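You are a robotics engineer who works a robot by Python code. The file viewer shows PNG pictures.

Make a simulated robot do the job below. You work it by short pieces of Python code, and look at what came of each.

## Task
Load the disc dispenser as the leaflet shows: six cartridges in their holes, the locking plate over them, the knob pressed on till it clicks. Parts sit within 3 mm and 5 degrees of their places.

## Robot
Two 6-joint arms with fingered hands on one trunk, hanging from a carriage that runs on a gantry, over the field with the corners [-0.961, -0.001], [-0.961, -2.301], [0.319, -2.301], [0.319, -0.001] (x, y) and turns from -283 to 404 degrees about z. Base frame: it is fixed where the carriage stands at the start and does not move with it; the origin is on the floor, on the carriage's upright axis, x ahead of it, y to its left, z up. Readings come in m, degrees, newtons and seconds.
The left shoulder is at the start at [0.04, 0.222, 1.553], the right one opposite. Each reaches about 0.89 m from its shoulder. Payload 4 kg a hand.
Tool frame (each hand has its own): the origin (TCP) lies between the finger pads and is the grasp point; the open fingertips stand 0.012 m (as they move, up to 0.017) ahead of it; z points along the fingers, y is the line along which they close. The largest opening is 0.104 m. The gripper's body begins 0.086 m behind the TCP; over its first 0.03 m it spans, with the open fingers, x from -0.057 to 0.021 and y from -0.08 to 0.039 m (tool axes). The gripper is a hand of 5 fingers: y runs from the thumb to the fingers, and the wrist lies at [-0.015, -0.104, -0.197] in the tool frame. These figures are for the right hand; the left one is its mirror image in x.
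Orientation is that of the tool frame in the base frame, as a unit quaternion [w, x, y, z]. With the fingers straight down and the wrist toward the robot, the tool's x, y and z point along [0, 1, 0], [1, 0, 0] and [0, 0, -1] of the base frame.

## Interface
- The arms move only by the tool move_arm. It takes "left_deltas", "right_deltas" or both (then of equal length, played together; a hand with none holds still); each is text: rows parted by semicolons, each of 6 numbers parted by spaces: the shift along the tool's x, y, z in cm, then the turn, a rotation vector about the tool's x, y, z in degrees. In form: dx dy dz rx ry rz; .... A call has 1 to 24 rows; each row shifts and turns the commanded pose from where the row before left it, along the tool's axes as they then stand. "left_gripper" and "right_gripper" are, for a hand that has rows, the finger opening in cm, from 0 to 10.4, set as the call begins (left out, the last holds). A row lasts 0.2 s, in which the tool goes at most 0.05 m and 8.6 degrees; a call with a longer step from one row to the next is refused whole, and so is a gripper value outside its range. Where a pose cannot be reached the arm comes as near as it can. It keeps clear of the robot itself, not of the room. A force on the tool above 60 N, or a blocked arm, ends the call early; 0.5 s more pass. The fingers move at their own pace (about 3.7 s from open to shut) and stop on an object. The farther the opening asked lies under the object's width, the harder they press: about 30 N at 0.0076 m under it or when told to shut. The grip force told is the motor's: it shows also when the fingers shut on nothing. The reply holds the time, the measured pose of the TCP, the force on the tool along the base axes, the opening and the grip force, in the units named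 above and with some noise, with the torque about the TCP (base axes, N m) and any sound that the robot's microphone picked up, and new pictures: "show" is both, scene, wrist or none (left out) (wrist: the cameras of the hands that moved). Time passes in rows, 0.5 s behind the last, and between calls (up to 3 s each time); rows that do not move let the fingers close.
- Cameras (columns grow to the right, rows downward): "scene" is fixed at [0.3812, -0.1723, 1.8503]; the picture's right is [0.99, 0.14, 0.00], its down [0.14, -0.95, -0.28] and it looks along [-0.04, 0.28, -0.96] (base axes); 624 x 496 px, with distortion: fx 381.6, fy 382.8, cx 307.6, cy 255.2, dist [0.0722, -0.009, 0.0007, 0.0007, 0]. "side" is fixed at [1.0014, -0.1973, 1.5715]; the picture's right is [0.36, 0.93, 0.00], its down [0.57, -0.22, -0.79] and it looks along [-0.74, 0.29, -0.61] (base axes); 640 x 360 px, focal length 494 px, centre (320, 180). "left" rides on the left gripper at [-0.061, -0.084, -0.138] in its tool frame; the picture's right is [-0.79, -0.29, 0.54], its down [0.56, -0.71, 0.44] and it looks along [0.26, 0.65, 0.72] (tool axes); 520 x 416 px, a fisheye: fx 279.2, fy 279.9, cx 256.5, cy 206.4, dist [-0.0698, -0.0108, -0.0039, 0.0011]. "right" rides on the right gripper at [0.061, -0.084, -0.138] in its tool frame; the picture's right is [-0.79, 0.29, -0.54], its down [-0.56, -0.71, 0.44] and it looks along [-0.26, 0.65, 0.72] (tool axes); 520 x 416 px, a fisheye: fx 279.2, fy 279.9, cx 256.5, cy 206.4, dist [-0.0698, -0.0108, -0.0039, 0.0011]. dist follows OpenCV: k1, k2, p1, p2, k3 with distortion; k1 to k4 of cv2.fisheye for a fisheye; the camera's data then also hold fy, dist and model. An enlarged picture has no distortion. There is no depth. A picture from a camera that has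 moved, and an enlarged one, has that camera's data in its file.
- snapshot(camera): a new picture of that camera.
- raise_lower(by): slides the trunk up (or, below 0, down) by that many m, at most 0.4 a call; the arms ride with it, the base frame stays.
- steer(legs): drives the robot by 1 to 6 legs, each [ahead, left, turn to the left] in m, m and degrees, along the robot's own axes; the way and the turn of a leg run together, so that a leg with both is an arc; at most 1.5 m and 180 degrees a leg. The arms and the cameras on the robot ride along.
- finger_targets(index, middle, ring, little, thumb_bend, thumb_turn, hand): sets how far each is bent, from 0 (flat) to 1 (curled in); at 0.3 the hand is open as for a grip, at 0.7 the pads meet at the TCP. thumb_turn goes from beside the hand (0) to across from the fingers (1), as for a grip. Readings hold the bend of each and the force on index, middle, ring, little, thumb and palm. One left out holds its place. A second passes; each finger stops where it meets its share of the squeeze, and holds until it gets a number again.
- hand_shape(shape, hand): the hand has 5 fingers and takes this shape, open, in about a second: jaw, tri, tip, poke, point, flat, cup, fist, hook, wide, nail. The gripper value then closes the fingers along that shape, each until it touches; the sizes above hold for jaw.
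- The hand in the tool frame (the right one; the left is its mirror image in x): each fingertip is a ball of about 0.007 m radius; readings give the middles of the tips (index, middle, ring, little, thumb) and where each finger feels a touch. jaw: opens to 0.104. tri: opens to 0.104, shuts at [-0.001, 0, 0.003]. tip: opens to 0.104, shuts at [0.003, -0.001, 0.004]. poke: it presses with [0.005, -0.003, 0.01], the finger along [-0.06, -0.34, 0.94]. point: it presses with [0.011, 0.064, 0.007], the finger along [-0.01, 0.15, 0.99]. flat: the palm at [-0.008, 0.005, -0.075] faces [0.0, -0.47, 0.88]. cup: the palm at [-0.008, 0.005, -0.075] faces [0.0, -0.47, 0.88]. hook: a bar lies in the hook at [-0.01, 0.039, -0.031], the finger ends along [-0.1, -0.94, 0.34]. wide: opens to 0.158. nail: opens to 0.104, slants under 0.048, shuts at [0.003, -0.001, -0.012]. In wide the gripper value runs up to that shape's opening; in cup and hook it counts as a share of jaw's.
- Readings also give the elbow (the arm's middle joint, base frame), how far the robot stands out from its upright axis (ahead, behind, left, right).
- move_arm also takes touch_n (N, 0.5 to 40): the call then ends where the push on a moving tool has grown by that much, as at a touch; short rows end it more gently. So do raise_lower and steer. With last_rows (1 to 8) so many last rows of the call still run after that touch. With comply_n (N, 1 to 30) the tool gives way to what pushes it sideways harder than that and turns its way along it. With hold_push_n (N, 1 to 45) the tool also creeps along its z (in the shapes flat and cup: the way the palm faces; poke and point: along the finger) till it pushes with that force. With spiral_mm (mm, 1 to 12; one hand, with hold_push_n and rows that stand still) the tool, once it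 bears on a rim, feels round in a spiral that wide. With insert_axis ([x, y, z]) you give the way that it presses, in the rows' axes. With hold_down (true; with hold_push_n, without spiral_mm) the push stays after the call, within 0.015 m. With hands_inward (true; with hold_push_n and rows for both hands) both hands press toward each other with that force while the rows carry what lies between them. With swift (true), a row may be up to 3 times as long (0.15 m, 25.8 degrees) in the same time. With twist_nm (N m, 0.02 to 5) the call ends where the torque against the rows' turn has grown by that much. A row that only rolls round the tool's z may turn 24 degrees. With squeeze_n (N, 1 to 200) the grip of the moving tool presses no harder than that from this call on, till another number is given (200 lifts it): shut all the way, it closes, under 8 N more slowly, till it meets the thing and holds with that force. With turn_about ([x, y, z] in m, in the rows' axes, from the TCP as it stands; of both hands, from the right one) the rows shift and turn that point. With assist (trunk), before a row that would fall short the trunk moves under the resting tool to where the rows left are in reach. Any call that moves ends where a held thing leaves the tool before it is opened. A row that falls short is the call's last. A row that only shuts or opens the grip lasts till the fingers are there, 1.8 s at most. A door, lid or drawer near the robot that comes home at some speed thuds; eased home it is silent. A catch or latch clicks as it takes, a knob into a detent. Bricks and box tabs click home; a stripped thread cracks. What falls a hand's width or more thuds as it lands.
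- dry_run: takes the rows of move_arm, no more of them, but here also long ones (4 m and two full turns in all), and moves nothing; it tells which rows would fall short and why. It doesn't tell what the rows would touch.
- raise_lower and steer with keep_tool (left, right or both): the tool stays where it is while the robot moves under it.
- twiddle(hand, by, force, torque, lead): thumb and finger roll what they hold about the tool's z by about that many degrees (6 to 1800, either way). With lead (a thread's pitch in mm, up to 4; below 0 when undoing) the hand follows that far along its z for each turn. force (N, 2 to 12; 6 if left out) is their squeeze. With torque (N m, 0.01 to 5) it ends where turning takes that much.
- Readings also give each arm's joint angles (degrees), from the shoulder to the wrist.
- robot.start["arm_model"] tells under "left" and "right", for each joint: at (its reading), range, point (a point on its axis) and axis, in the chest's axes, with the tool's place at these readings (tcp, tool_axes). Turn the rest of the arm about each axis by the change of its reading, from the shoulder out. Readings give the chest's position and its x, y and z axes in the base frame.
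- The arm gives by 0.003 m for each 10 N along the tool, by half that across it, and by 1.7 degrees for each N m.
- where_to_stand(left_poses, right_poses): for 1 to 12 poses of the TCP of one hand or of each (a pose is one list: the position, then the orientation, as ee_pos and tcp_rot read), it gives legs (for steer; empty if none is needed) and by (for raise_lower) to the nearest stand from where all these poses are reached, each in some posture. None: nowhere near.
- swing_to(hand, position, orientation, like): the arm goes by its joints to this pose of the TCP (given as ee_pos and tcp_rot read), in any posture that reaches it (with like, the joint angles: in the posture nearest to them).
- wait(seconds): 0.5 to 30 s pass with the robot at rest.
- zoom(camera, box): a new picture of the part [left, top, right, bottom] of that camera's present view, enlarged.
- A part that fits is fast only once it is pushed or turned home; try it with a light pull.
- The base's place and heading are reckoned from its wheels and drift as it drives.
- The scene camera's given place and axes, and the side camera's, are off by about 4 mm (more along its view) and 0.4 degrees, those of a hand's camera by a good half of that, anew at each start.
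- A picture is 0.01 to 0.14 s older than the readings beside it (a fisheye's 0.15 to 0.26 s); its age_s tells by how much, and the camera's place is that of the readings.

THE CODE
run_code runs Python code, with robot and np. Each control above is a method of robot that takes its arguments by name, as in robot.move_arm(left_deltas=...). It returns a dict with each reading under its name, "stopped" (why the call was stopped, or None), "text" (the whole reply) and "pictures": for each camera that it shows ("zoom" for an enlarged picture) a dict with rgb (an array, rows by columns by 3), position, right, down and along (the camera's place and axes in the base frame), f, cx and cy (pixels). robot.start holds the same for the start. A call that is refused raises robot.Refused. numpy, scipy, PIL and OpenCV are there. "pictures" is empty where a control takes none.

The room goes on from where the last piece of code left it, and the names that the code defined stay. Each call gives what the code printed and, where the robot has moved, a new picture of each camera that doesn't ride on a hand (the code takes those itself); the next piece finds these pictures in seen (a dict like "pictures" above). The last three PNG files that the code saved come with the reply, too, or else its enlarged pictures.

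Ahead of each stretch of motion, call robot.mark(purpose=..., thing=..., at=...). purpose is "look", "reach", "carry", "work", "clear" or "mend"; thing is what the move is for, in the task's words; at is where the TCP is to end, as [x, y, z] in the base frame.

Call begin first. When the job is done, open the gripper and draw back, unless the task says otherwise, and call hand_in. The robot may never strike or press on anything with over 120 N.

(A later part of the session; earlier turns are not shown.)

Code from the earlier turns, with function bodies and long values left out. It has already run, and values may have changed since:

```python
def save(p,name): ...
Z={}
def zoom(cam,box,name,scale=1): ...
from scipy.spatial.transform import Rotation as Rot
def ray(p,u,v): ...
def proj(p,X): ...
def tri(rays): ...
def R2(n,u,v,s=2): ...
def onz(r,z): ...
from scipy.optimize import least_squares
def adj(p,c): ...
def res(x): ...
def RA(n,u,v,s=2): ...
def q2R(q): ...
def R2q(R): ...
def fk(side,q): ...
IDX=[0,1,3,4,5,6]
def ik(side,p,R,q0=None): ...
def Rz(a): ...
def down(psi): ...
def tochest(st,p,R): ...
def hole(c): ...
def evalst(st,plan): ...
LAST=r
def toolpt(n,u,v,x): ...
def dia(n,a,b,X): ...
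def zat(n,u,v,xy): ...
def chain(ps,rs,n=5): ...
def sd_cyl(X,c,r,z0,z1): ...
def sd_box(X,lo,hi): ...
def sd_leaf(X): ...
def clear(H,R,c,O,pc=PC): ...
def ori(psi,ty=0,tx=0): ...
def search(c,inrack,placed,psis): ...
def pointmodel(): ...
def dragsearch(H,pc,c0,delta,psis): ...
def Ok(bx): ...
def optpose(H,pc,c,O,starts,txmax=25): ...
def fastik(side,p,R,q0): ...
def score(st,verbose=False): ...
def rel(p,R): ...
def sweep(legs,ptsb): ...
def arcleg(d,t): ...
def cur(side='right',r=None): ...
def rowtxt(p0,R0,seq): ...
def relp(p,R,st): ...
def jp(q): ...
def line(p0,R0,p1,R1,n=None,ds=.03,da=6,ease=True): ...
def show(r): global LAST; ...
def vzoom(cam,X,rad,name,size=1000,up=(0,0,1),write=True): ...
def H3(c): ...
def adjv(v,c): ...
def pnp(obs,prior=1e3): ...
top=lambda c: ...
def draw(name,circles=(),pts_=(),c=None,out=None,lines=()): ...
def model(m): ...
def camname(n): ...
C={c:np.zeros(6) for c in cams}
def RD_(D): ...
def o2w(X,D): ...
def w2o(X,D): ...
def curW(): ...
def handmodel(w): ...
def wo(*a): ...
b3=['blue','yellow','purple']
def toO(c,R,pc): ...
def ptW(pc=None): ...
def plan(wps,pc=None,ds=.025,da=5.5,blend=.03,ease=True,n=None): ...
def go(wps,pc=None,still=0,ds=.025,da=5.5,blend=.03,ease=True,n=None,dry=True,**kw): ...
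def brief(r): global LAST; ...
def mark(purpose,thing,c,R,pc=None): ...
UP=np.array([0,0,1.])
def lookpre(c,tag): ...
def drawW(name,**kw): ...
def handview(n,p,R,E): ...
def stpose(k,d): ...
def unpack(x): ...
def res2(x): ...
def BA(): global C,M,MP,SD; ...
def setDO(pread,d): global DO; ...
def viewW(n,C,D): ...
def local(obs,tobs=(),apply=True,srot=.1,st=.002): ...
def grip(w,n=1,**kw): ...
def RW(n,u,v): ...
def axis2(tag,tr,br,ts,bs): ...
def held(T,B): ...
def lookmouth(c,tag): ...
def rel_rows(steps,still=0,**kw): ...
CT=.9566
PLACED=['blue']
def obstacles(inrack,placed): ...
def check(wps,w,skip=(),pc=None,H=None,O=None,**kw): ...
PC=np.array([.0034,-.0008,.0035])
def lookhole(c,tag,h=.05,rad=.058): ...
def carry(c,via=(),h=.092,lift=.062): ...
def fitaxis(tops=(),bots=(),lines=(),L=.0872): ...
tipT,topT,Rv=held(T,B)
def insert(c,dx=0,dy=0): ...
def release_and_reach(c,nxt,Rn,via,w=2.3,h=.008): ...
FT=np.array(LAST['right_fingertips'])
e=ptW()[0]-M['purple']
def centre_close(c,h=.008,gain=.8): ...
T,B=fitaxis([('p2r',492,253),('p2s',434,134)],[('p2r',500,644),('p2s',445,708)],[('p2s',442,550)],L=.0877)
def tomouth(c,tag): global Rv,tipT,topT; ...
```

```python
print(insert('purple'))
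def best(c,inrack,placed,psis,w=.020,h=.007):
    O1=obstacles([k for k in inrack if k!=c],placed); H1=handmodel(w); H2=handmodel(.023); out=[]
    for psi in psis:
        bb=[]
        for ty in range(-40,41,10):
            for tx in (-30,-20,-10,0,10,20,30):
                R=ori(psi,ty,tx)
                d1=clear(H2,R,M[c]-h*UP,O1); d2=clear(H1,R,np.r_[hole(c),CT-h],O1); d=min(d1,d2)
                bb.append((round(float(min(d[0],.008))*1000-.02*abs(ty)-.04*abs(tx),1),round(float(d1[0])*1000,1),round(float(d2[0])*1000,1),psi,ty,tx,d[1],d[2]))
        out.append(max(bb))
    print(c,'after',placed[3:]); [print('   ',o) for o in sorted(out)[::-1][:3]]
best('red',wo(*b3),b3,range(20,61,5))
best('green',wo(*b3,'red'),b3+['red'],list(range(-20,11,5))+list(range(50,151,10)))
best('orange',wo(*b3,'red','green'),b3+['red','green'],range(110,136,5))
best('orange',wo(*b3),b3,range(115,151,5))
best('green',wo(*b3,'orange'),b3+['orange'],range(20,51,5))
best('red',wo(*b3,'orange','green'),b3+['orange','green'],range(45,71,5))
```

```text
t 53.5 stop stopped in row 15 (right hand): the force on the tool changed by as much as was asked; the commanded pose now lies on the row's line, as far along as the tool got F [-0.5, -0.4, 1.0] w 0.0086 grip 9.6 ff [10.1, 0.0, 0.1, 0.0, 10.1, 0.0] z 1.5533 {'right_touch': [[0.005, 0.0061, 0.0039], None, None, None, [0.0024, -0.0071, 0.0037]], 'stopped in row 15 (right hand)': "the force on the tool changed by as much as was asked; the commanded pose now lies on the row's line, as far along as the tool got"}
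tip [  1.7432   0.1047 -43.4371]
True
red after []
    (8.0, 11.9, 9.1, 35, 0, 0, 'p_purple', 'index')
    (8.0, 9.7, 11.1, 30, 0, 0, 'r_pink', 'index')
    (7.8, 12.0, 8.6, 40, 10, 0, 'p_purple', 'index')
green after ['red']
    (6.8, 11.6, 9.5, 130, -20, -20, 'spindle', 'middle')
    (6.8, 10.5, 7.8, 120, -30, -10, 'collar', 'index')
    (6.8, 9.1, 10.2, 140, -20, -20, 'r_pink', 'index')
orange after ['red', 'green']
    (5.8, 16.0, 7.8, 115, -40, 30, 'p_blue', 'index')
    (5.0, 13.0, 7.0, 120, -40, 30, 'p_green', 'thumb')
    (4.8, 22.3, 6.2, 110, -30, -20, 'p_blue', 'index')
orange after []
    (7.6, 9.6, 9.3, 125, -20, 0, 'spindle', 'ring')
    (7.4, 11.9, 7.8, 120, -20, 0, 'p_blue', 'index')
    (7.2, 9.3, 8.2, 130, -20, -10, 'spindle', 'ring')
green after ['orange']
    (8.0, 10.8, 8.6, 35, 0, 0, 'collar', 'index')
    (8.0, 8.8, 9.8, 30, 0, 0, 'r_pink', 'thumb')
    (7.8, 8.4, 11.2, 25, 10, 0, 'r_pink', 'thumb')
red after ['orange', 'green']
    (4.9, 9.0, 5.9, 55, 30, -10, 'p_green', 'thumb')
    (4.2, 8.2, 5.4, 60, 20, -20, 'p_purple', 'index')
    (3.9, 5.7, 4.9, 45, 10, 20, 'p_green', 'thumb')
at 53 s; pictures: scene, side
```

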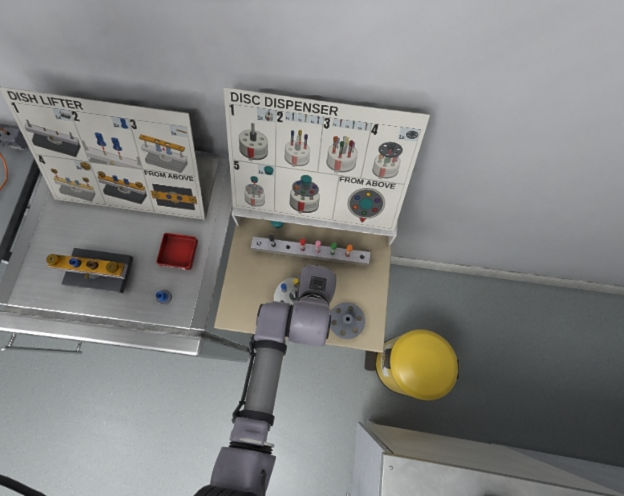

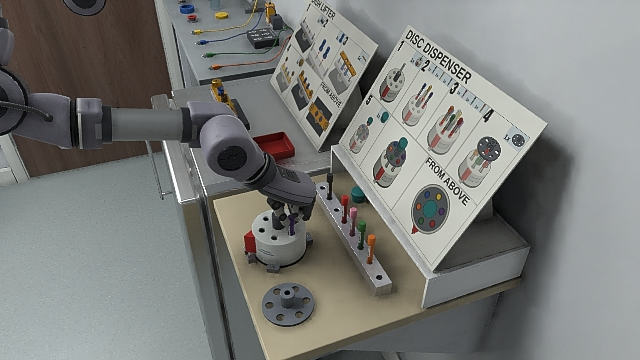

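```python
def joints(c,R,pc=None):
    p,Ro=toO(c,R,PC if pc is None else pc); ch=np.array(LAST['chest position']); A=np.array(LAST['chest axes']).T
    q,e=fastik('right',A.T@(p-ch),Rot.from_matrix(A.T@Ro).as_matrix(),[5,15,0,80,0,-45,0]); return np.round(q[IDX]),round(e,4)
for c,o,pl_,ir in [('red',(35,0,0),b3,wo(*b3)),('green',(130,-20,-20),b3+['red'],wo(*b3,'red')),('green',(120,-30,-10),b3+['red'],wo(*b3,'red')),('green',(55,10,-30),b3+['red'],wo(*b3,'red')),('green',(0,30,0),b3+['red'],wo(*b3,'red')),('orange',(115,-30,-10),b3+['red','green'],['black','pink']),('orange',(115,-30,0),b3+['red','green'],['black','pink']),('orange',(118,-30,15),b3+['red','green'],['black','pink'])]:
    R=ori(*o); O1=obstacles([k for k in ir if k!=c],pl_)
    print(c,o,clear(handmodel(.023),R,M[c]-.007*UP,O1),clear(handmodel(.02),R,np.r_[hole(c),CT-.007],O1))
    print('    ',[joints(x,R) for x in (M[c]-.007*UP,M['h_'+c]+.092*UP,M['h_'+c]+.036*UP)])
release_and_reach('purple','red',ori(35,0,0),[[0,0,.04],[0,.04,.045]],h=.0075)
lookpre('red','r0')
```

```text
red (35, 0, 0) (np.float64(0.011859115109006777), 'r_pink', 'index') (np.float64(0.009074772271797047), 'p_purple', 'index')
     [(array([ 12.,   5.,  60., -31., -53.,  68.]), np.float64(0.0002)), (array([-17.,  14., 103., -19., -67.,  65.]), np.float64(0.0001)), (array([-16.,  12.,  91., -23., -57.,  69.]), np.float64(0.0002))]
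green (130, -20, -20) (np.float64(0.01163030913578285), 'r_pink', 'index') (np.float64(0.00950182934060842), 'spindle', 'middle')
     [(array([  13.,   32.,   48.,  103.,  -41., -112.]), np.float64(0.0)), (array([-37.,  45., 108.,  87., -11., -75.]), np.float64(0.0001)), (array([ -29.,   39.,   95.,  108.,  -18., -101.]), np.float64(0.0001))]
green (120, -30, -10) (np.float64(0.010465382482843217), 'r_pink', 'index') (np.float64(0.007843862585915622), 'collar', 'index')
     [(array([  3.,  23.,  68.,  49., -21., -67.]), np.float64(0.0)), (array([-35.,  23., 108.,   6., -18., -20.]), np.float64(0.0)), (array([-30.,  19.,  97.,  15., -13., -34.]), np.float64(0.0))]
green (55, 10, -30) (np.float64(0.007459707576873753), 'spindle', 'wrist') (np.float64(0.007656930832525303), 'spindle', 'index')
     [(array([  1.,  15.,  49., -41.,   2.,  75.]), np.float64(0.1064)), (array([-35.,  21.,  90., -91., -25., 133.]), np.float64(0.0)), (array([ -29.,   20.,   77., -110.,  -25.,  153.]), np.float64(0.0))]
green (0, 30, 0) (np.float64(0.0003653105238628218), 'r_orange', 'index') (np.float64(0.003952966998864996), 'p_red', 'index')
     [(array([  8.,  11.,  54., -41., -42., 126.]), np.float64(0.0)), (array([-26.,   5., 102., -42., -56., 120.]), np.float64(0.0)), (array([-23.,   5.,  88., -47., -48., 129.]), np.float64(0.0))]
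orange (115, -30, -10) (np.float64(0.029266145857285937), 'shelf', 'index') (np.float64(0.0050043897593267), 'p_green', 'thumb')
     [(array([  6.,  25.,  63.,  50., -18., -64.]), np.float64(0.0001)), (array([-31.,  14., 108.,  -3., -23., -18.]), np.float64(0.0001)), (array([-27.,  11.,  96.,  -3., -14., -21.]), np.float64(0.0002))]
orange (115, -30, 0) (np.float64(0.026105656102730926), 'shelf', 'index') (np.float64(0.005074438399987006), 'p_green', 'thumb')
     [(array([  9.,  22.,  62.,  29., -27., -52.]), np.float64(0.0)), (array([-27.,  12., 111.,  -3., -39., -26.]), np.float64(0.0001)), (array([-24.,   9.,  98.,  -4., -29., -26.]), np.float64(0.0))]
orange (118, -30, 15) (np.float64(0.022957051040480132), 'shelf', 'index') (np.float64(0.005104527994475593), 'p_green', 'thumb')
     [(array([ 16.,  19.,  56.,  15., -40., -52.]), np.float64(0.0)), (array([-19.,   7., 110.,  -5., -58., -37.]), np.float64(0.0002)), (array([-18.,   6.,  99.,  -7., -48., -36.]), np.float64(0.0))]
t 54.9 stop None F [-0.5, -0.7, 0.3] w 0.0228 grip 0.0 ff [0.1, 0.0, 0.0, 0.0, 0.0, 0.0] z 1.5533 {'left_mean force': [0.07, 0.06, 0.04], 'right_mean force': [-0.04, -0.02, 0.43]}
   tips [0.0069, 0.0178, 0.0039] [0.0002, -0.0196, 0.002]
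min clearance 11.3 mm at 59/60 ('r_pink', 'index') end 11.3
t 58.8 stop None F [0.1, 0.1, -0.4] w 0.0228 grip 0.0 ff [0.1, 0.0, 0.0, 0.1, 0.0, 0.0] z 1.5533 {'left_mean force': [-0.73, 0.06, 0.08], 'right_mean force': [-0.3, 0.04, -0.16]}
   at [0.3201 0.1274 0.9349] err mm [-1.4  0.6 -0. ] deg [-0.35  0.12  0.39]
at 59 s; pictures: scene, side, r0r.png, r0s.png
```

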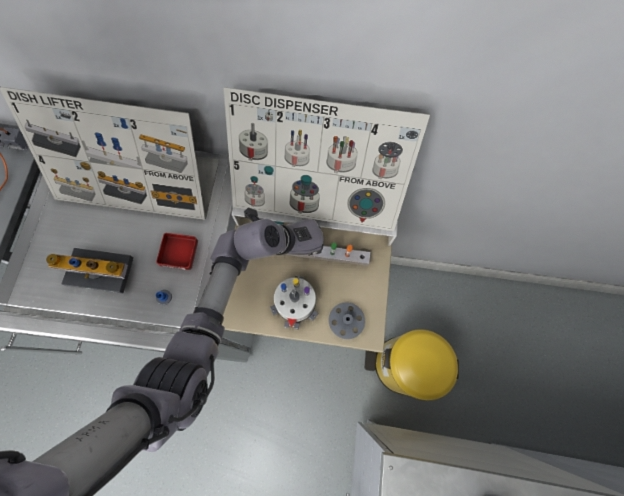

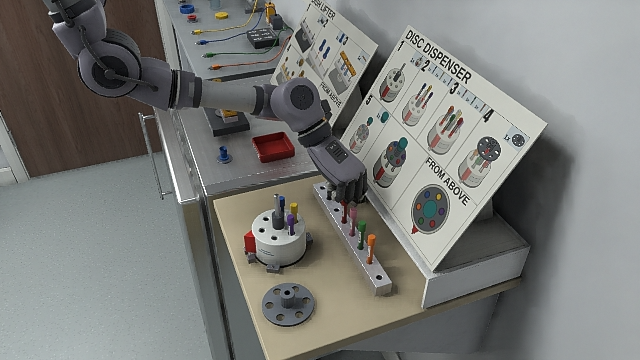

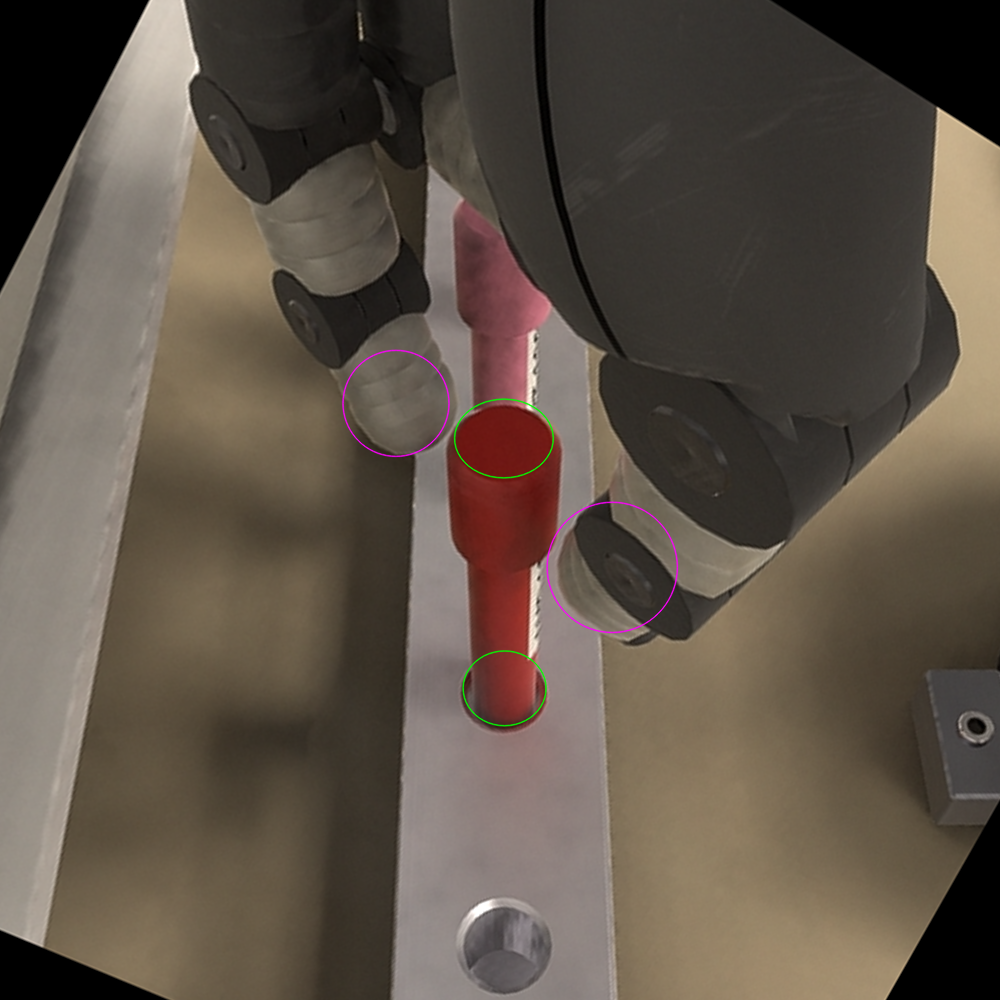

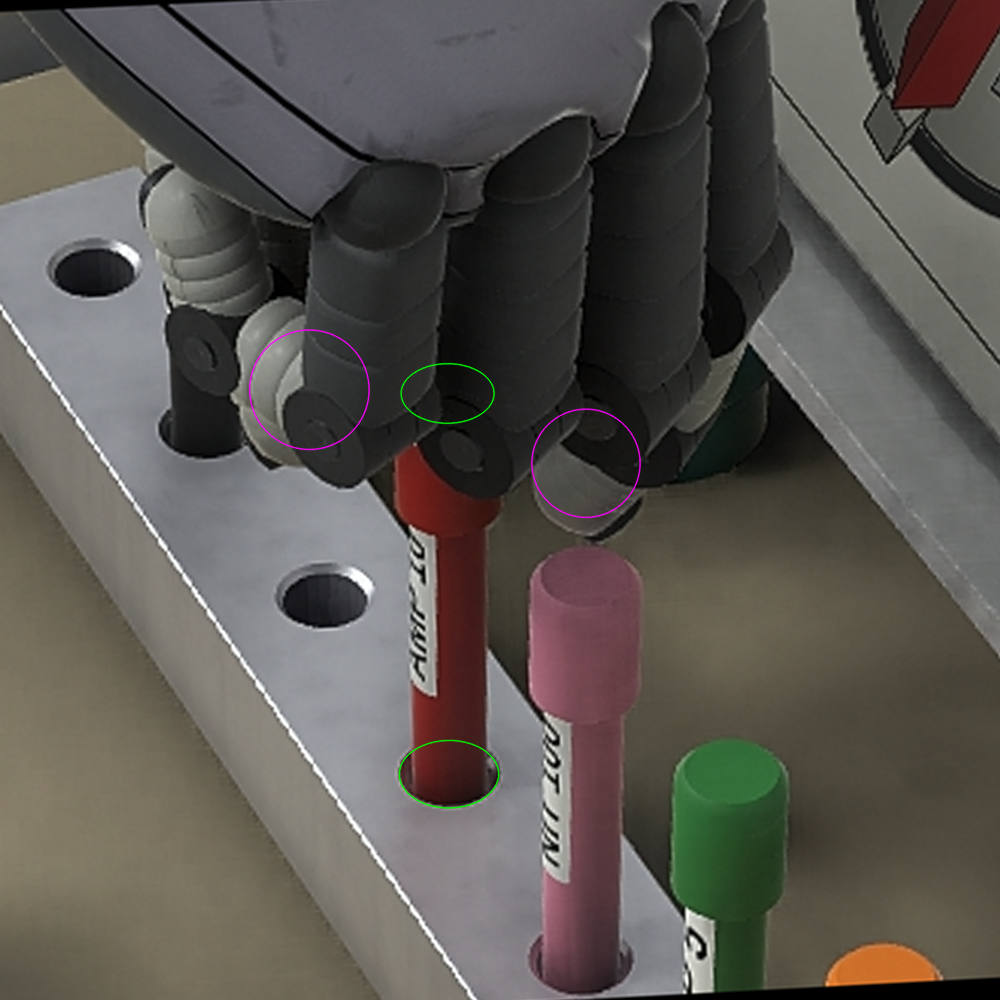

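```python
FT=np.array(LAST['right_fingertips'])
local([('r0r',504,442,'red'),('r0r',504,695,'red_h'),('r0r',504,945,'yellow_h')],[('r0s',586,481,FT[0])],srot=.15)
e=ptW()[0]-M['red']; print(e*1000,ptW()[1].T@e*1000)
```

```text
local shift mm [ 1.6895 -0.0827 -1.3197] deg [-0.0178 -0.0484 -0.0084] res [-0.5  0.2 -0.  -0.8  0.   0.2  1.3 -0.5]
offset now [-1.3417 -1.6198 -1.1844] [ 0.1964 -0.0932  0.2499]
[ 0.3104  0.5006 -8.8545] [0.2685 0.584  8.8508]
at 59 s; pictures: none, as the robot has not moved
```

```python
centre_close('red',gain=1)
carry('red',via=[[.385,.03,1.003],[.385,-.025,1.004]]); lookhole('red','r2')
```

```text
left over [ 0.3104  0.5006 -8.8545] [0.2685 0.584  8.8508]
t 60.5 stop None F [0.2, -0.5, -0.3] w 0.0101 grip 10.7 ff [8.4, 0.0, 0.0, 0.0, 8.4, 0.0] z 1.5533 {'left_mean force': [0.08, -0.15, 0.03], 'right_mean force': [-0.01, -0.15, 0.17], 'right_touch': [[0.0048, 0.0055, 0.0035], None, None, None, [0.0004, -0.0066, 0.0032]]}
   tips [0.0061, 0.0098, 0.0041] [-0.001, -0.0117, 0.0033]
min clearance 11.9 mm at 59/60 ('body', 'cart') end 11.9
t 64.1 stop None F [0.2, -0.4, -0.6] w 0.0101 grip 9.3 ff [9.0, 0.0, 0.0, 0.1, 9.0, 0.0] z 1.5533 {'left_mean force': [0.31, -0.07, -0.06], 'right_mean force': [0.27, -0.4, -0.2], 'right_touch': [[0.0051, 0.0062, 0.0034], None, None, None, [0.0024, -0.0075, 0.0031]]}
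   at [ 0.3502 -0.0321  1.0041] err mm [ 0.1 -2.3  0.2] deg [0. 0. 0.]
[0.0061, 0.0098, 0.0041] [0.0009, -0.0123, 0.0033]
at 64 s; pictures: scene, side, r2r.png, r2s.png
```

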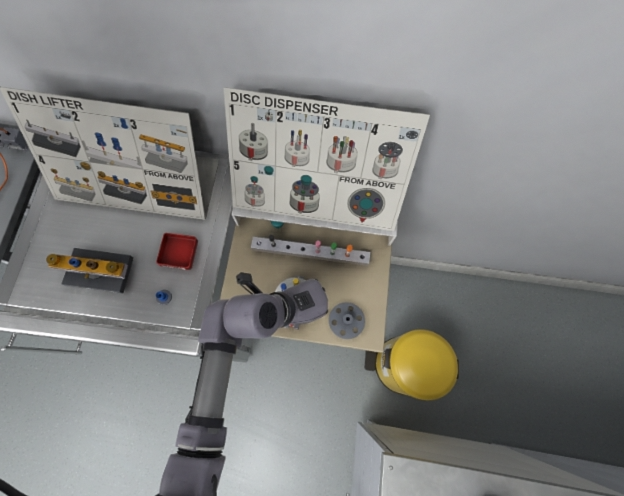

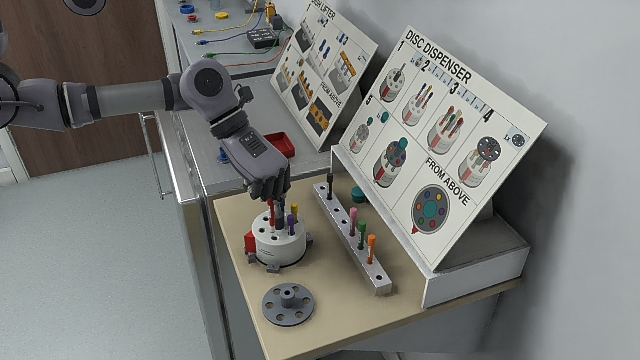

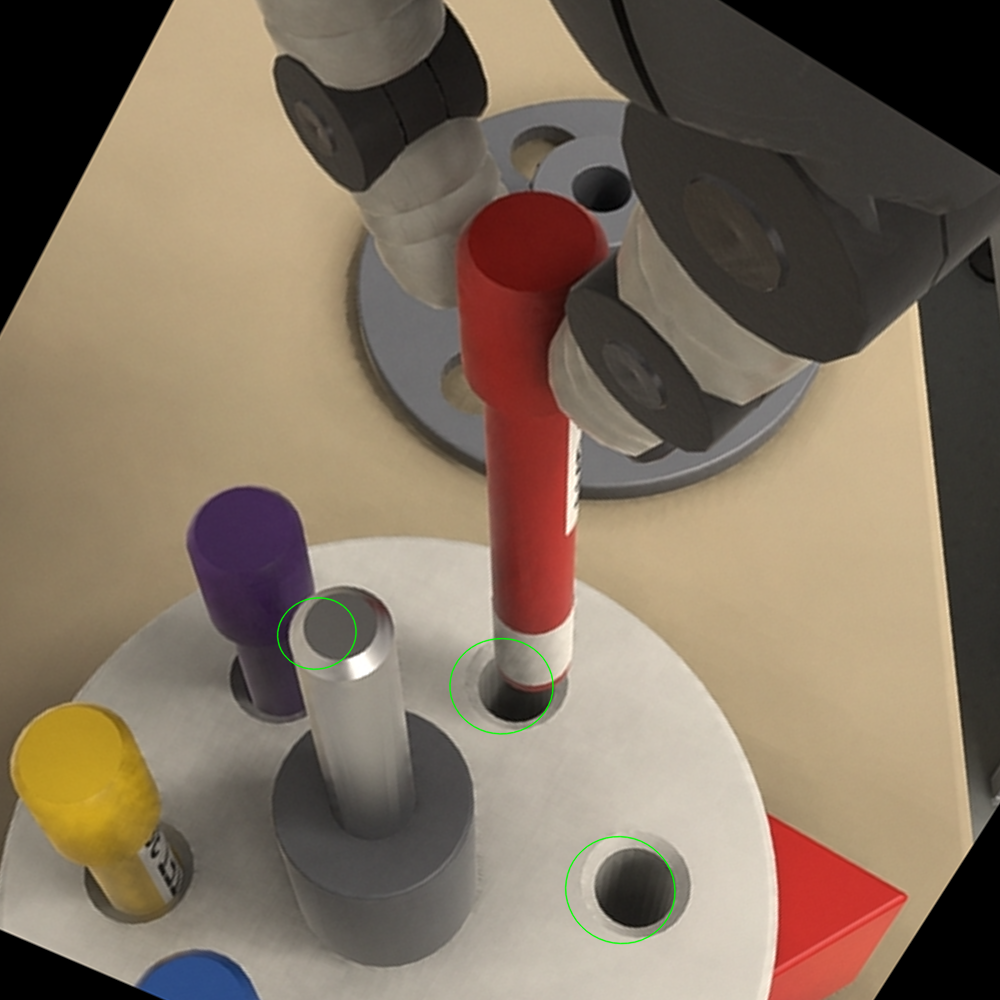

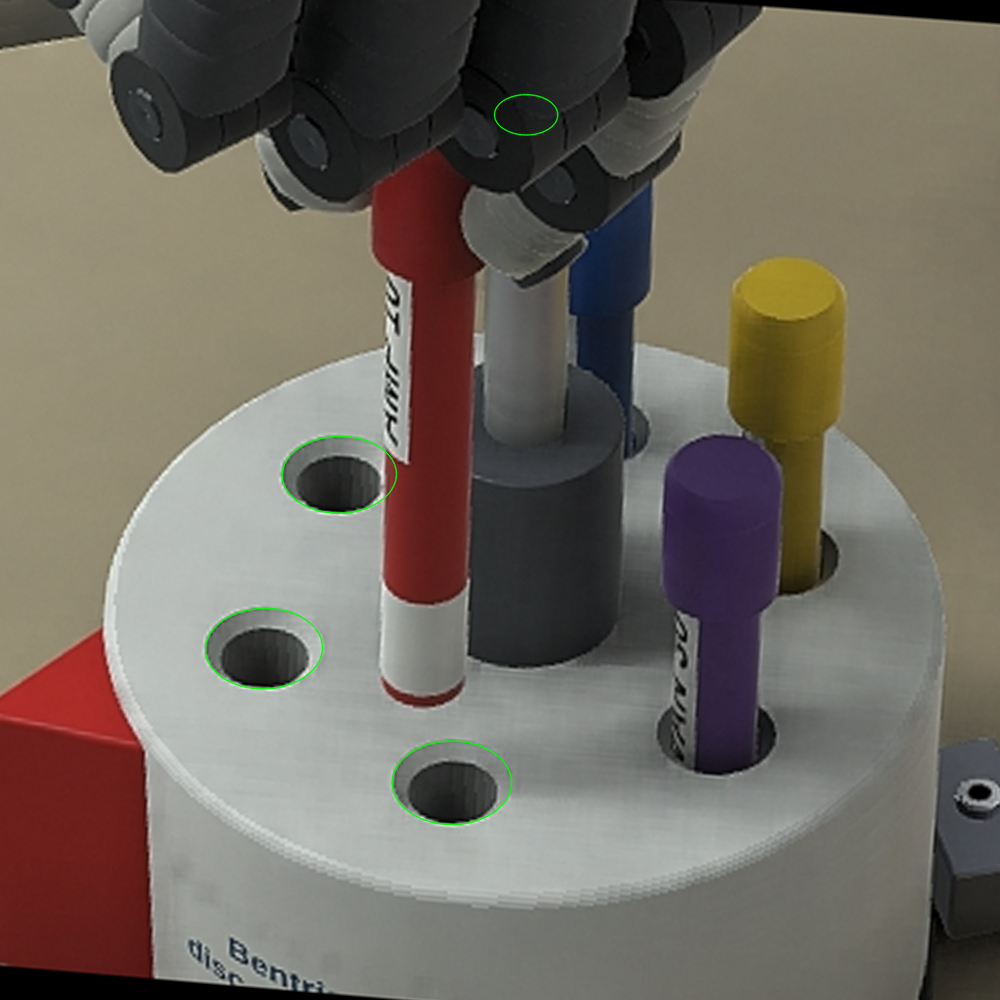

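```python
local([('r2r',341,623,'spindle'),('r2r',636,884,'h_green'),('r2r',517,681,'h_red'),('r2r',139,870,'h_yellow'),('r2r',602,189,'hub')])
def edge_v(n,u,v,w=9):
    g=Z[n]['rgb'][v-w:v+w+1,u-3:u+4].astype(float).mean(1); d=np.linalg.norm(np.diff(g,axis=0),axis=1); d=np.maximum(d-.5*d.max(),0); return float((d*(np.arange(len(d))+v-w+1)).sum()/d.sum())
def ring(obs,rad,X0):
    t=np.linspace(0,2*np.pi,361); cs=np.stack([np.cos(t),np.sin(t),0*t],1)*rad
    def f(X):
        o=[]
        for n,u,v in obs:
            uv=proj(viewW(n,C,DO),X+cs); o+=[(uv[:,0].max()+uv[:,0].min())/2-u,uv[:,1].max()-v]
        return np.array(o)
    s=least_squares(f,X0,x_scale=1e-3); print('ring',(s.x-X0)*1000,np.round(s.fun,1)); return s.x
def rr(n,u,v): e=edge_v(n,int(u),v); print(n,v,round(e,1)); return (n,u,e)
X1=ring([rr('r2r',534.5,634),rr('r2s',425,604)],.0051,M['h_red'])
X2=ring([rr('r2r',534,686),rr('r2s',422,697)],.0051,M['h_red'])
T,B=fitaxis([('r2r',532,241)],[('r2r',534,658),('r2s',422,680)],[('r2s',430,290)],L=.0877); print((B-M['h_red'])*1000,(T-M['h_red'])*1000)
```

```text
local shift mm [-1.1475  2.1518  0.3623] deg [-0.0072 -0.1183 -0.0003] res [-0.1  1.   0.3 -0.3  0.  -0.1 -0.2 -0.5  0.  -0.5]
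offset now [-1.9097  0.4119 -1.3224] [ 0.189  -0.2115  0.2498]
r2r 634 634.8
r2s 604 604.6
ring [-2.7794 -2.2527 32.2251] [ 1.9  0.4  1.8 -0.2]
r2r 686 685.8
r2s 697 699.1
ring [-2.9126 -2.5665 16.8017] [ 2.9  0.6  2.7 -0.3]
tilt [0.983  1.0758] top-pinch [-0.7892 -0.8255 10.3754] res [ 1.3  0.4  1.8  0.4  1.1 -0.8  1.9  0.5 -0.5 -0.5  0.7]
[-3.3656 -2.5904 15.017 ] [ -1.8609  -0.9437 102.8927]
at 64 s; pictures: none, as the robot has not moved
```

```python
B=B+[.0003,0,0]
tomouth('red','r3')
```

```text
t 65.2 stop None F [-0.1, -0.6, 0.3] w 0.0101 grip 9.8 ff [9.0, 0.0, 0.0, 0.0, 8.9, 0.1] z 1.5533 {'left_mean force': [0.18, -0.09, 0.14], 'right_mean force': [-0.11, 0.03, -0.02], 'right_touch': [[0.0048, 0.0057, 0.0042], None, None, None, [0.0019, -0.0075, 0.003]]}
   at [ 0.3486 -0.0294  0.9135] err mm [-1.6  0.4 -0.4] deg [ 0.15 -0.1   0.  ]
at 65 s; pictures: scene, side, r3r.png, r3s.png
```

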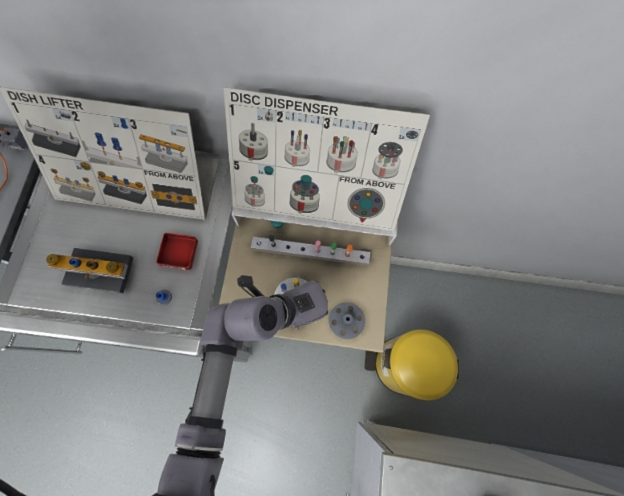

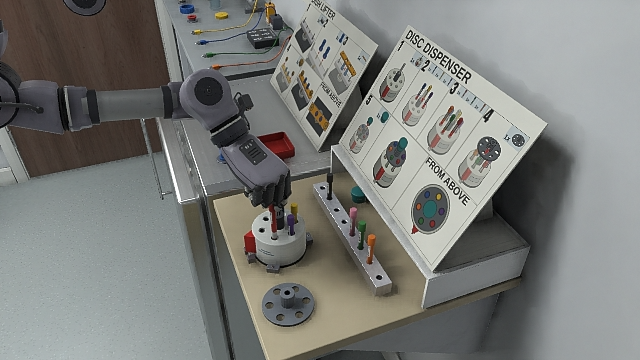

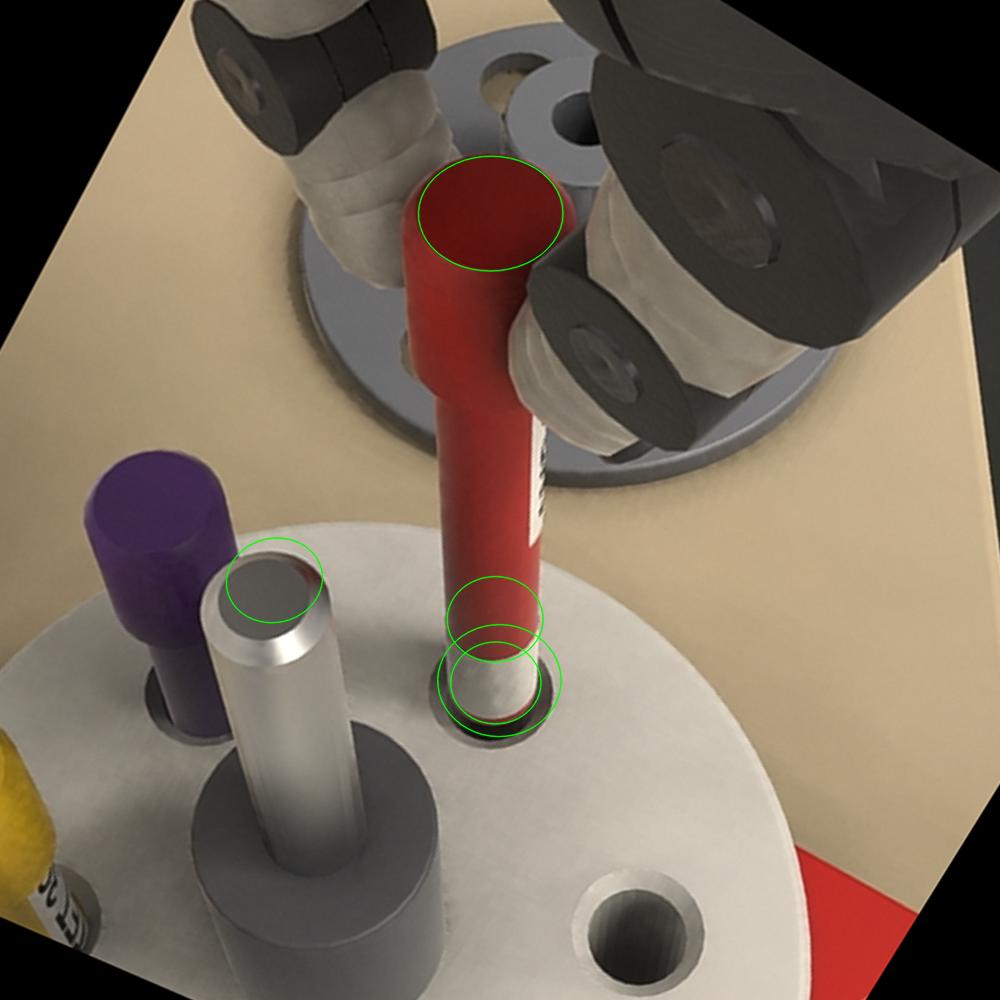

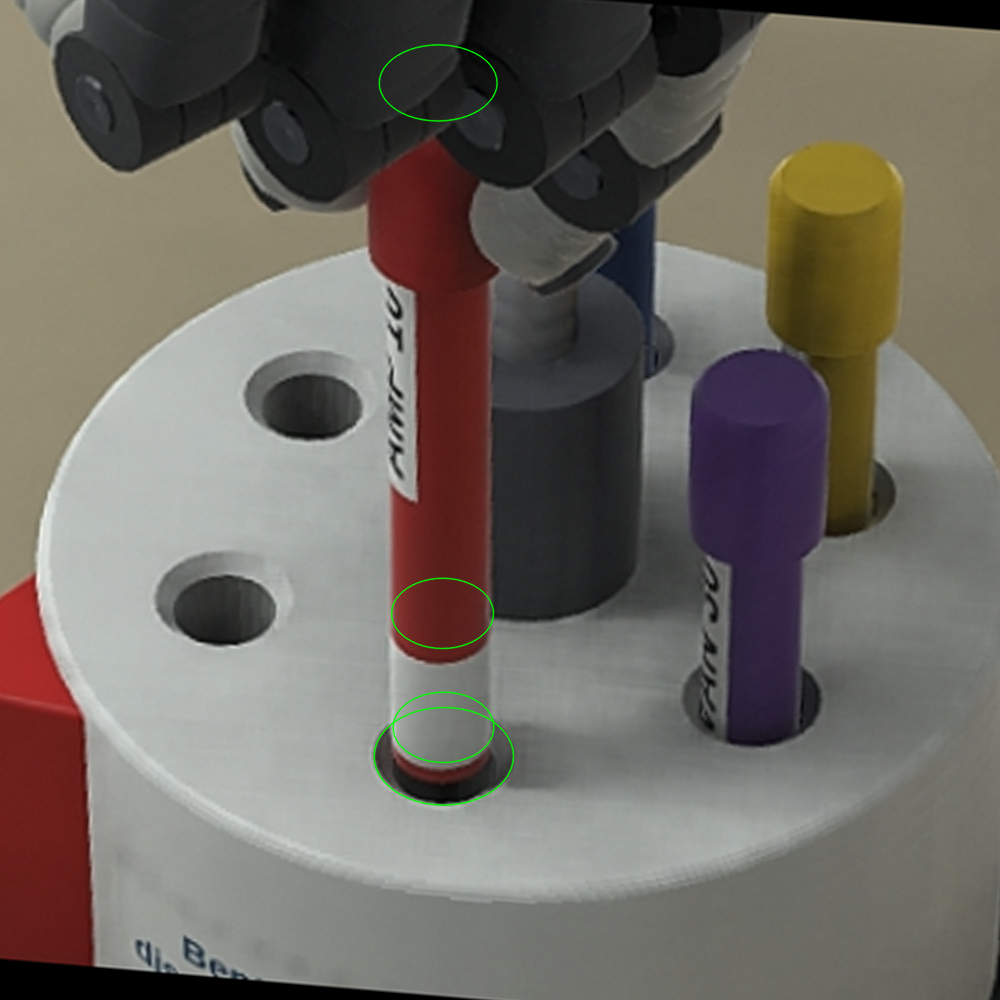

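```python
print(insert('red'))
O1=obstacles(['black','pink','orange'],b3+['red']); out=[]
H1=handmodel(.02);H2=handmodel(.023)
for psi in range(115,156,5):
    for ty in range(-40,-9,5):
        for tx in range(-20,11,5):
            R=ori(psi,ty,tx); d1=clear(H2,R,M['green']-.007*UP,O1); d2=clear(H1,R,np.r_[hole('green'),CT-.007],O1)
            if min(d1[0],d2[0])>.0065:
                js=[joints(x,R)[0] for x in (M['green']-.007*UP,M['h_green']+.092*UP,M['h_green']+.036*UP)]
                out.append((max(j[4] for j in js),psi,ty,tx,round(d1[0]*1000,1),round(d2[0]*1000,1),d2[1:],js[2]))
for o in sorted(out,key=lambda o:o[0])[:14]: print(o)
```

```text
t 68.6 stop stopped in row 14 (right hand): the force on the tool changed by as much as was asked; the commanded pose now lies on the row's line, as far along as the tool got F [-0.5, 0.4, 1.5] w 0.01 grip 9.9 ff [8.7, 0.0, 0.1, 0.1, 8.8, 0.0] z 1.5533 {'right_touch': [[0.0044, 0.0057, 0.0041], None, None, None, [0.0017, -0.007, 0.0028]], 'stopped in row 14 (right hand)': "the force on the tool changed by as much as was asked; the commanded pose now lies on the row's line, as far along as the tool got"}
tip [  1.0252   1.8624 -44.9045]
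True
(np.float64(-33.0), 150, -20, -20, np.float64(6.8), np.float64(9.2), ('spindle', 'ring'), array([ -22.,   43.,   84.,  118.,  -42., -118.]))
(np.float64(-32.0), 145, -15, -20, np.float64(8.1), np.float64(6.7), ('spindle', 'ring'), array([ -21.,   42.,   85.,  115.,  -41., -110.]))
(np.float64(-29.0), 150, -25, -20, np.float64(6.5), np.float64(11.6), ('p_red', 'thumb'), array([ -24.,   42.,   85.,  122.,  -38., -126.]))
(np.float64(-27.0), 145, -20, -20, np.float64(8.1), np.float64(9.6), ('spindle', 'ring'), array([ -24.,   42.,   86.,  118.,  -36., -116.]))
(np.float64(-26.0), 140, -15, -20, np.float64(10.0), np.float64(7.5), ('spindle', 'ring'), array([ -24.,   42.,   87.,  115.,  -35., -107.]))
(np.float64(-25.0), 145, -20, -15, np.float64(6.6), np.float64(7.0), ('spindle', 'ring'), array([ -25.,   41.,   92.,  103.,  -33., -103.]))
(np.float64(-22.0), 145, -25, -20, np.float64(7.3), np.float64(12.8), ('spindle', 'ring'), array([ -26.,   42.,   88.,  123.,  -31., -124.]))
(np.float64(-20.0), 125, -30, -5, np.float64(7.4), np.float64(6.5), ('spindle', 'ring'), array([-30.,  21., 100.,  22., -20., -44.]))
(np.float64(-20.0), 135, -15, -20, np.float64(11.2), np.float64(7.5), ('spindle', 'middle'), array([ -26.,   42.,   90.,  113.,  -29., -103.]))
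(np.float64(-20.0), 140, -20, -20, np.float64(9.1), np.float64(10.2), ('spindle', 'ring'), array([ -26.,   42.,   89.,  118.,  -30., -113.]))
(np.float64(-20.0), 140, -20, -15, np.float64(7.7), np.float64(7.2), ('spindle', 'ring'), array([-27.,  40.,  95.,  98., -27., -97.]))
(np.float64(-19.0), 130, -25, -10, np.float64(8.1), np.float64(7.2), ('spindle', 'ring'), array([-30.,  29., 101.,  53., -19., -63.]))
(np.float64(-18.0), 125, -25, -10, np.float64(10.0), np.float64(7.2), ('spindle', 'ring'), array([-30.,  26., 101.,  40., -18., -51.]))
(np.float64(-17.0), 135, -20, -15, np.float64(9.0), np.float64(7.5), ('spindle', 'ring'), array([-29.,  38.,  97.,  90., -23., -88.]))
at 69 s; pictures: scene, side
```

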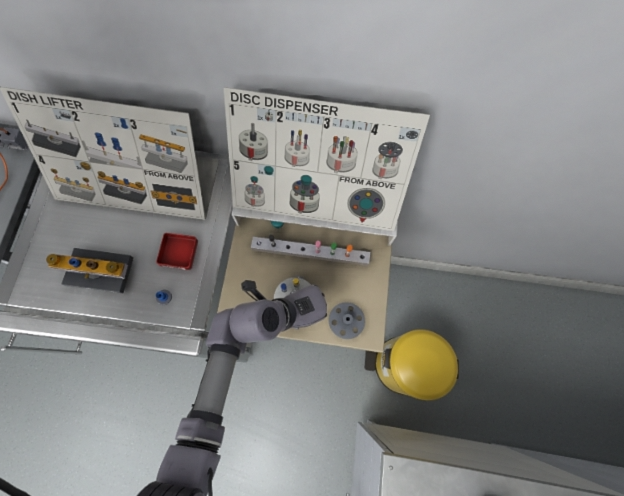

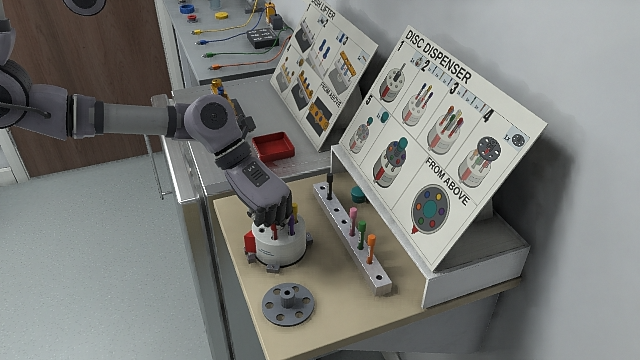

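```python
def release_and_reach(c,nxt,Rn,via,w=2.3,h=.008,da=6.3,pre=.04):
    c0,R0_=ptW(); PLACED.append(c) if c not in PLACED else None
    mk=lambda c0,R0_:[(c0+np.array(v),R0_) for v in via]+[(M[nxt]+pre*UP,Rn),(M[nxt]-h*UP,Rn)]
    wps=mk(c0,R0_)
    if check(wps,w/100,skip=[c,nxt],blend=.022,da=da,ds=.02)<.002: raise RuntimeError('tight')
    print('rows',len(plan(wps,blend=.022,da=da,ds=.02)))
    mark('clear',c+' cartridge',c0+.04*UP,R0_); grip(w,1)
    wps=mk(*ptW()); mark('reach',nxt+' cartridge',*wps[-1])
    go(wps,blend=.022,ds=.02,da=da,still=2)
setDO(np.array([.35,.06,.95]),np.r_[-.003,-.001,-.001,np.radians([.1,.03,.33])])
release_and_reach('red','green',ori(125,-26,-9),[[0,0,.055]],h=.0075,pre=.05)
lookpre('green','g0')
```

```text
min clearance 9.4 mm at 0/60 ('p_purple', 'index') end 9.6
rows 21
t 70.1 stop None F [0.0, -0.6, 0.2] w 0.023 grip 0.0 ff [0.1, 0.0, 0.0, 0.0, 0.0, 0.0] z 1.5533 {'left_mean force': [-0.2, 0.15, 0.12], 'right_mean force': [0.21, 0.03, 0.7]}
   tips [0.0068, 0.0184, 0.0041] [0.0001, -0.0188, 0.0034]
t 74.8 stop None F [0.2, -0.2, 0.4] w 0.0232 grip 0.2 ff [0.0, 0.0, 0.1, 0.0, 0.0, 0.1] z 1.5533 {'left_mean force': [0.23, -0.4, -0.13], 'right_mean force': [-0.07, -0.01, -0.12]}
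   at [0.4003 0.1257 0.9362] err mm [-1.2 -1.1  1.2] deg [ 0.22 -0.09 -0.31]
at 75 s; pictures: scene, side, g0r.png, g0s.png
```

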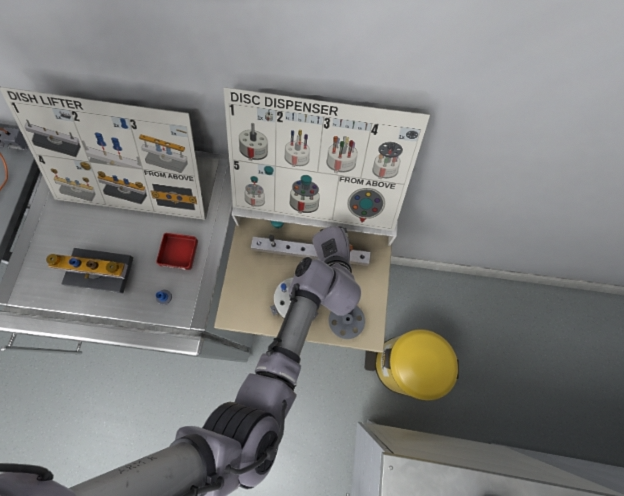

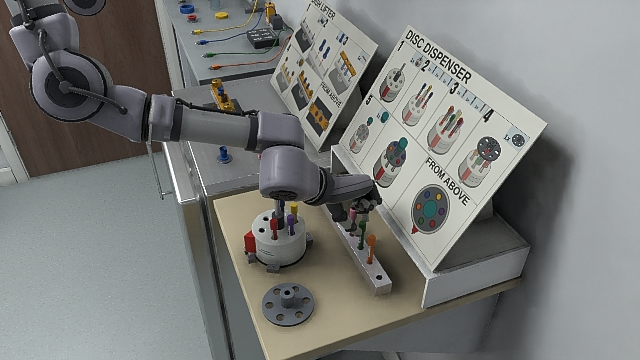

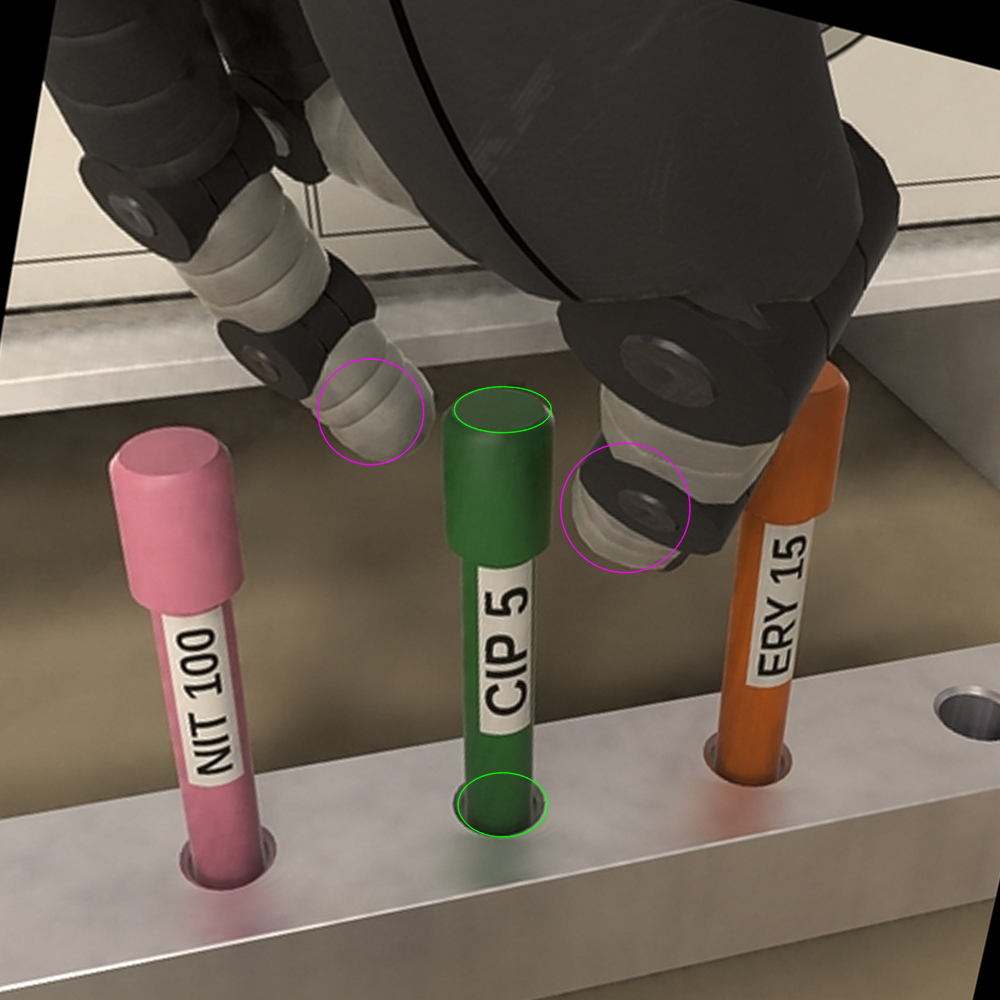

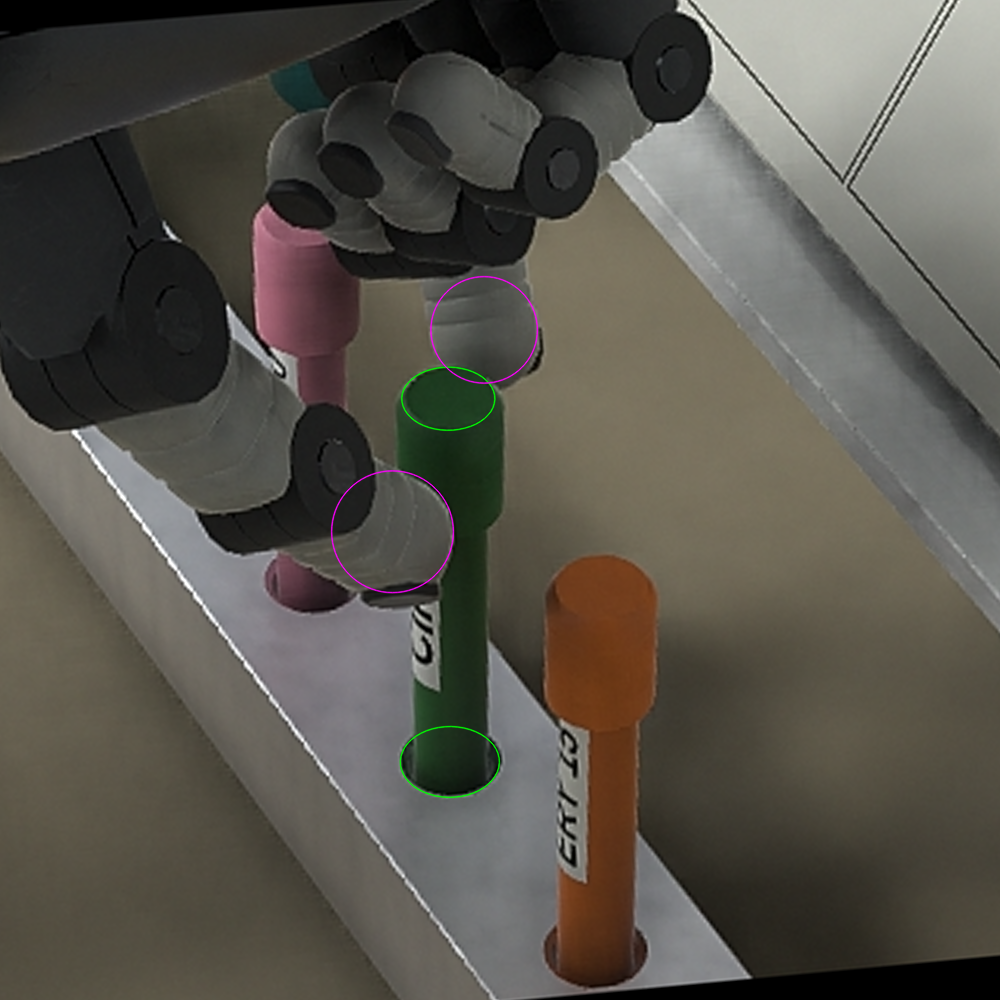

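```python
FT=np.array(LAST['right_fingertips'])
local([('g0r',498,411,'green'),('g0r',499,804,'green_h'),('g0r',169,451,'pink'),('g0r',228,855,'pink_h'),('g0r',748,757,'orange_h')],[('g0s',485,337,FT[0]),('g0s',393,536,FT[4])],srot=.15)
e=ptW()[0]-M['green']; print(e*1000,ptW()[1].T@(e+.0075*UP)*1000)
```

```text
local shift mm [ 0.5968 -0.1525  0.0749] deg [-0.0355  0.0097  0.017 ] res [-0.1 -0.9 -0.1  0.2 -0.1 -0.   0.5  0.2 -0.5  0.2  0.1 -1.1  0.2 -0.4]
offset now [-2.796  -0.8232 -0.836 ] [0.0645 0.0398 0.347 ]
[-0.6227 -1.292  -6.2036] [ 0.5057 -0.4929 -1.7997]
at 75 s; pictures: none, as the robot has not moved
```

```python
def centre_close(c,h=.008):
    c0,R0_=ptW(); t=M[c]-h*UP
    if np.linalg.norm((t-c0)[:2])>.0009: go([(t,R0_)],n=1,right_gripper=2.0)
    e=ptW()[0]-M[c]; print('left over',e*1000)
    if np.linalg.norm(e[:2])>.0025: raise RuntimeError('off centre')
    r=grip(0,2,squeeze_n=10)
    if not(.006<r['right_width']<.014): raise RuntimeError('grip')
centre_close('green',h=.0075)
carry('green',via=[[.395,-.035,1.003],[.35,-.075,1.004]]); lookhole('green','g2')
```

```text
t 75.5 stop None F [-0.3, 0.1, -0.9] w 0.0207 grip 0.2 ff [0.0, 0.1, 0.0, 0.0, 0.0, 0.1] z 1.5533 {}
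   at [0.4031 0.127  0.9339] err mm [ 1.6  0.1 -1.1] deg [ 0.02  0.02 -0.11]
left over [ 1.5641  0.1281 -8.6035]
t 77.0 stop None F [-0.7, -0.4, 0.2] w 0.0106 grip 10.1 ff [8.8, 0.0, 0.1, 0.0, 8.4, 0.0] z 1.5533 {'left_mean force': [-0.14, -0.03, 0.08], 'right_mean force': [-0.06, 0.19, 0.22], 'right_touch': [[0.0039, 0.0056, 0.0045], None, None, None, [0.0011, -0.0067, 0.0022]]}
   tips [0.0053, 0.0103, 0.0043] [-0.0011, -0.0117, 0.0014]
min clearance 11.3 mm at 0/60 ('r_pink', 'index') end 11.9
t 81.5 stop None F [0.2, 0.4, -0.4] w 0.0105 grip 10.1 ff [8.8, 0.1, 0.1, 0.0, 8.7, 0.0] z 1.5533 {'left_mean force': [0.05, -0.08, -0.11], 'right_mean force': [-0.08, -0.02, 0.03], 'right_touch': [[0.0057, 0.0059, 0.0037], None, None, None, [0.0014, -0.0064, 0.0026]]}
   at [ 0.3216 -0.0448  1.0057] err mm [0.  1.5 1.8] deg [-0.01 -0.14  0.2 ]
[0.0053, 0.0103, 0.0043] [0.0008, -0.012, 0.0017]
at 82 s; pictures: scene, side, g2r.png, g2s.png
```

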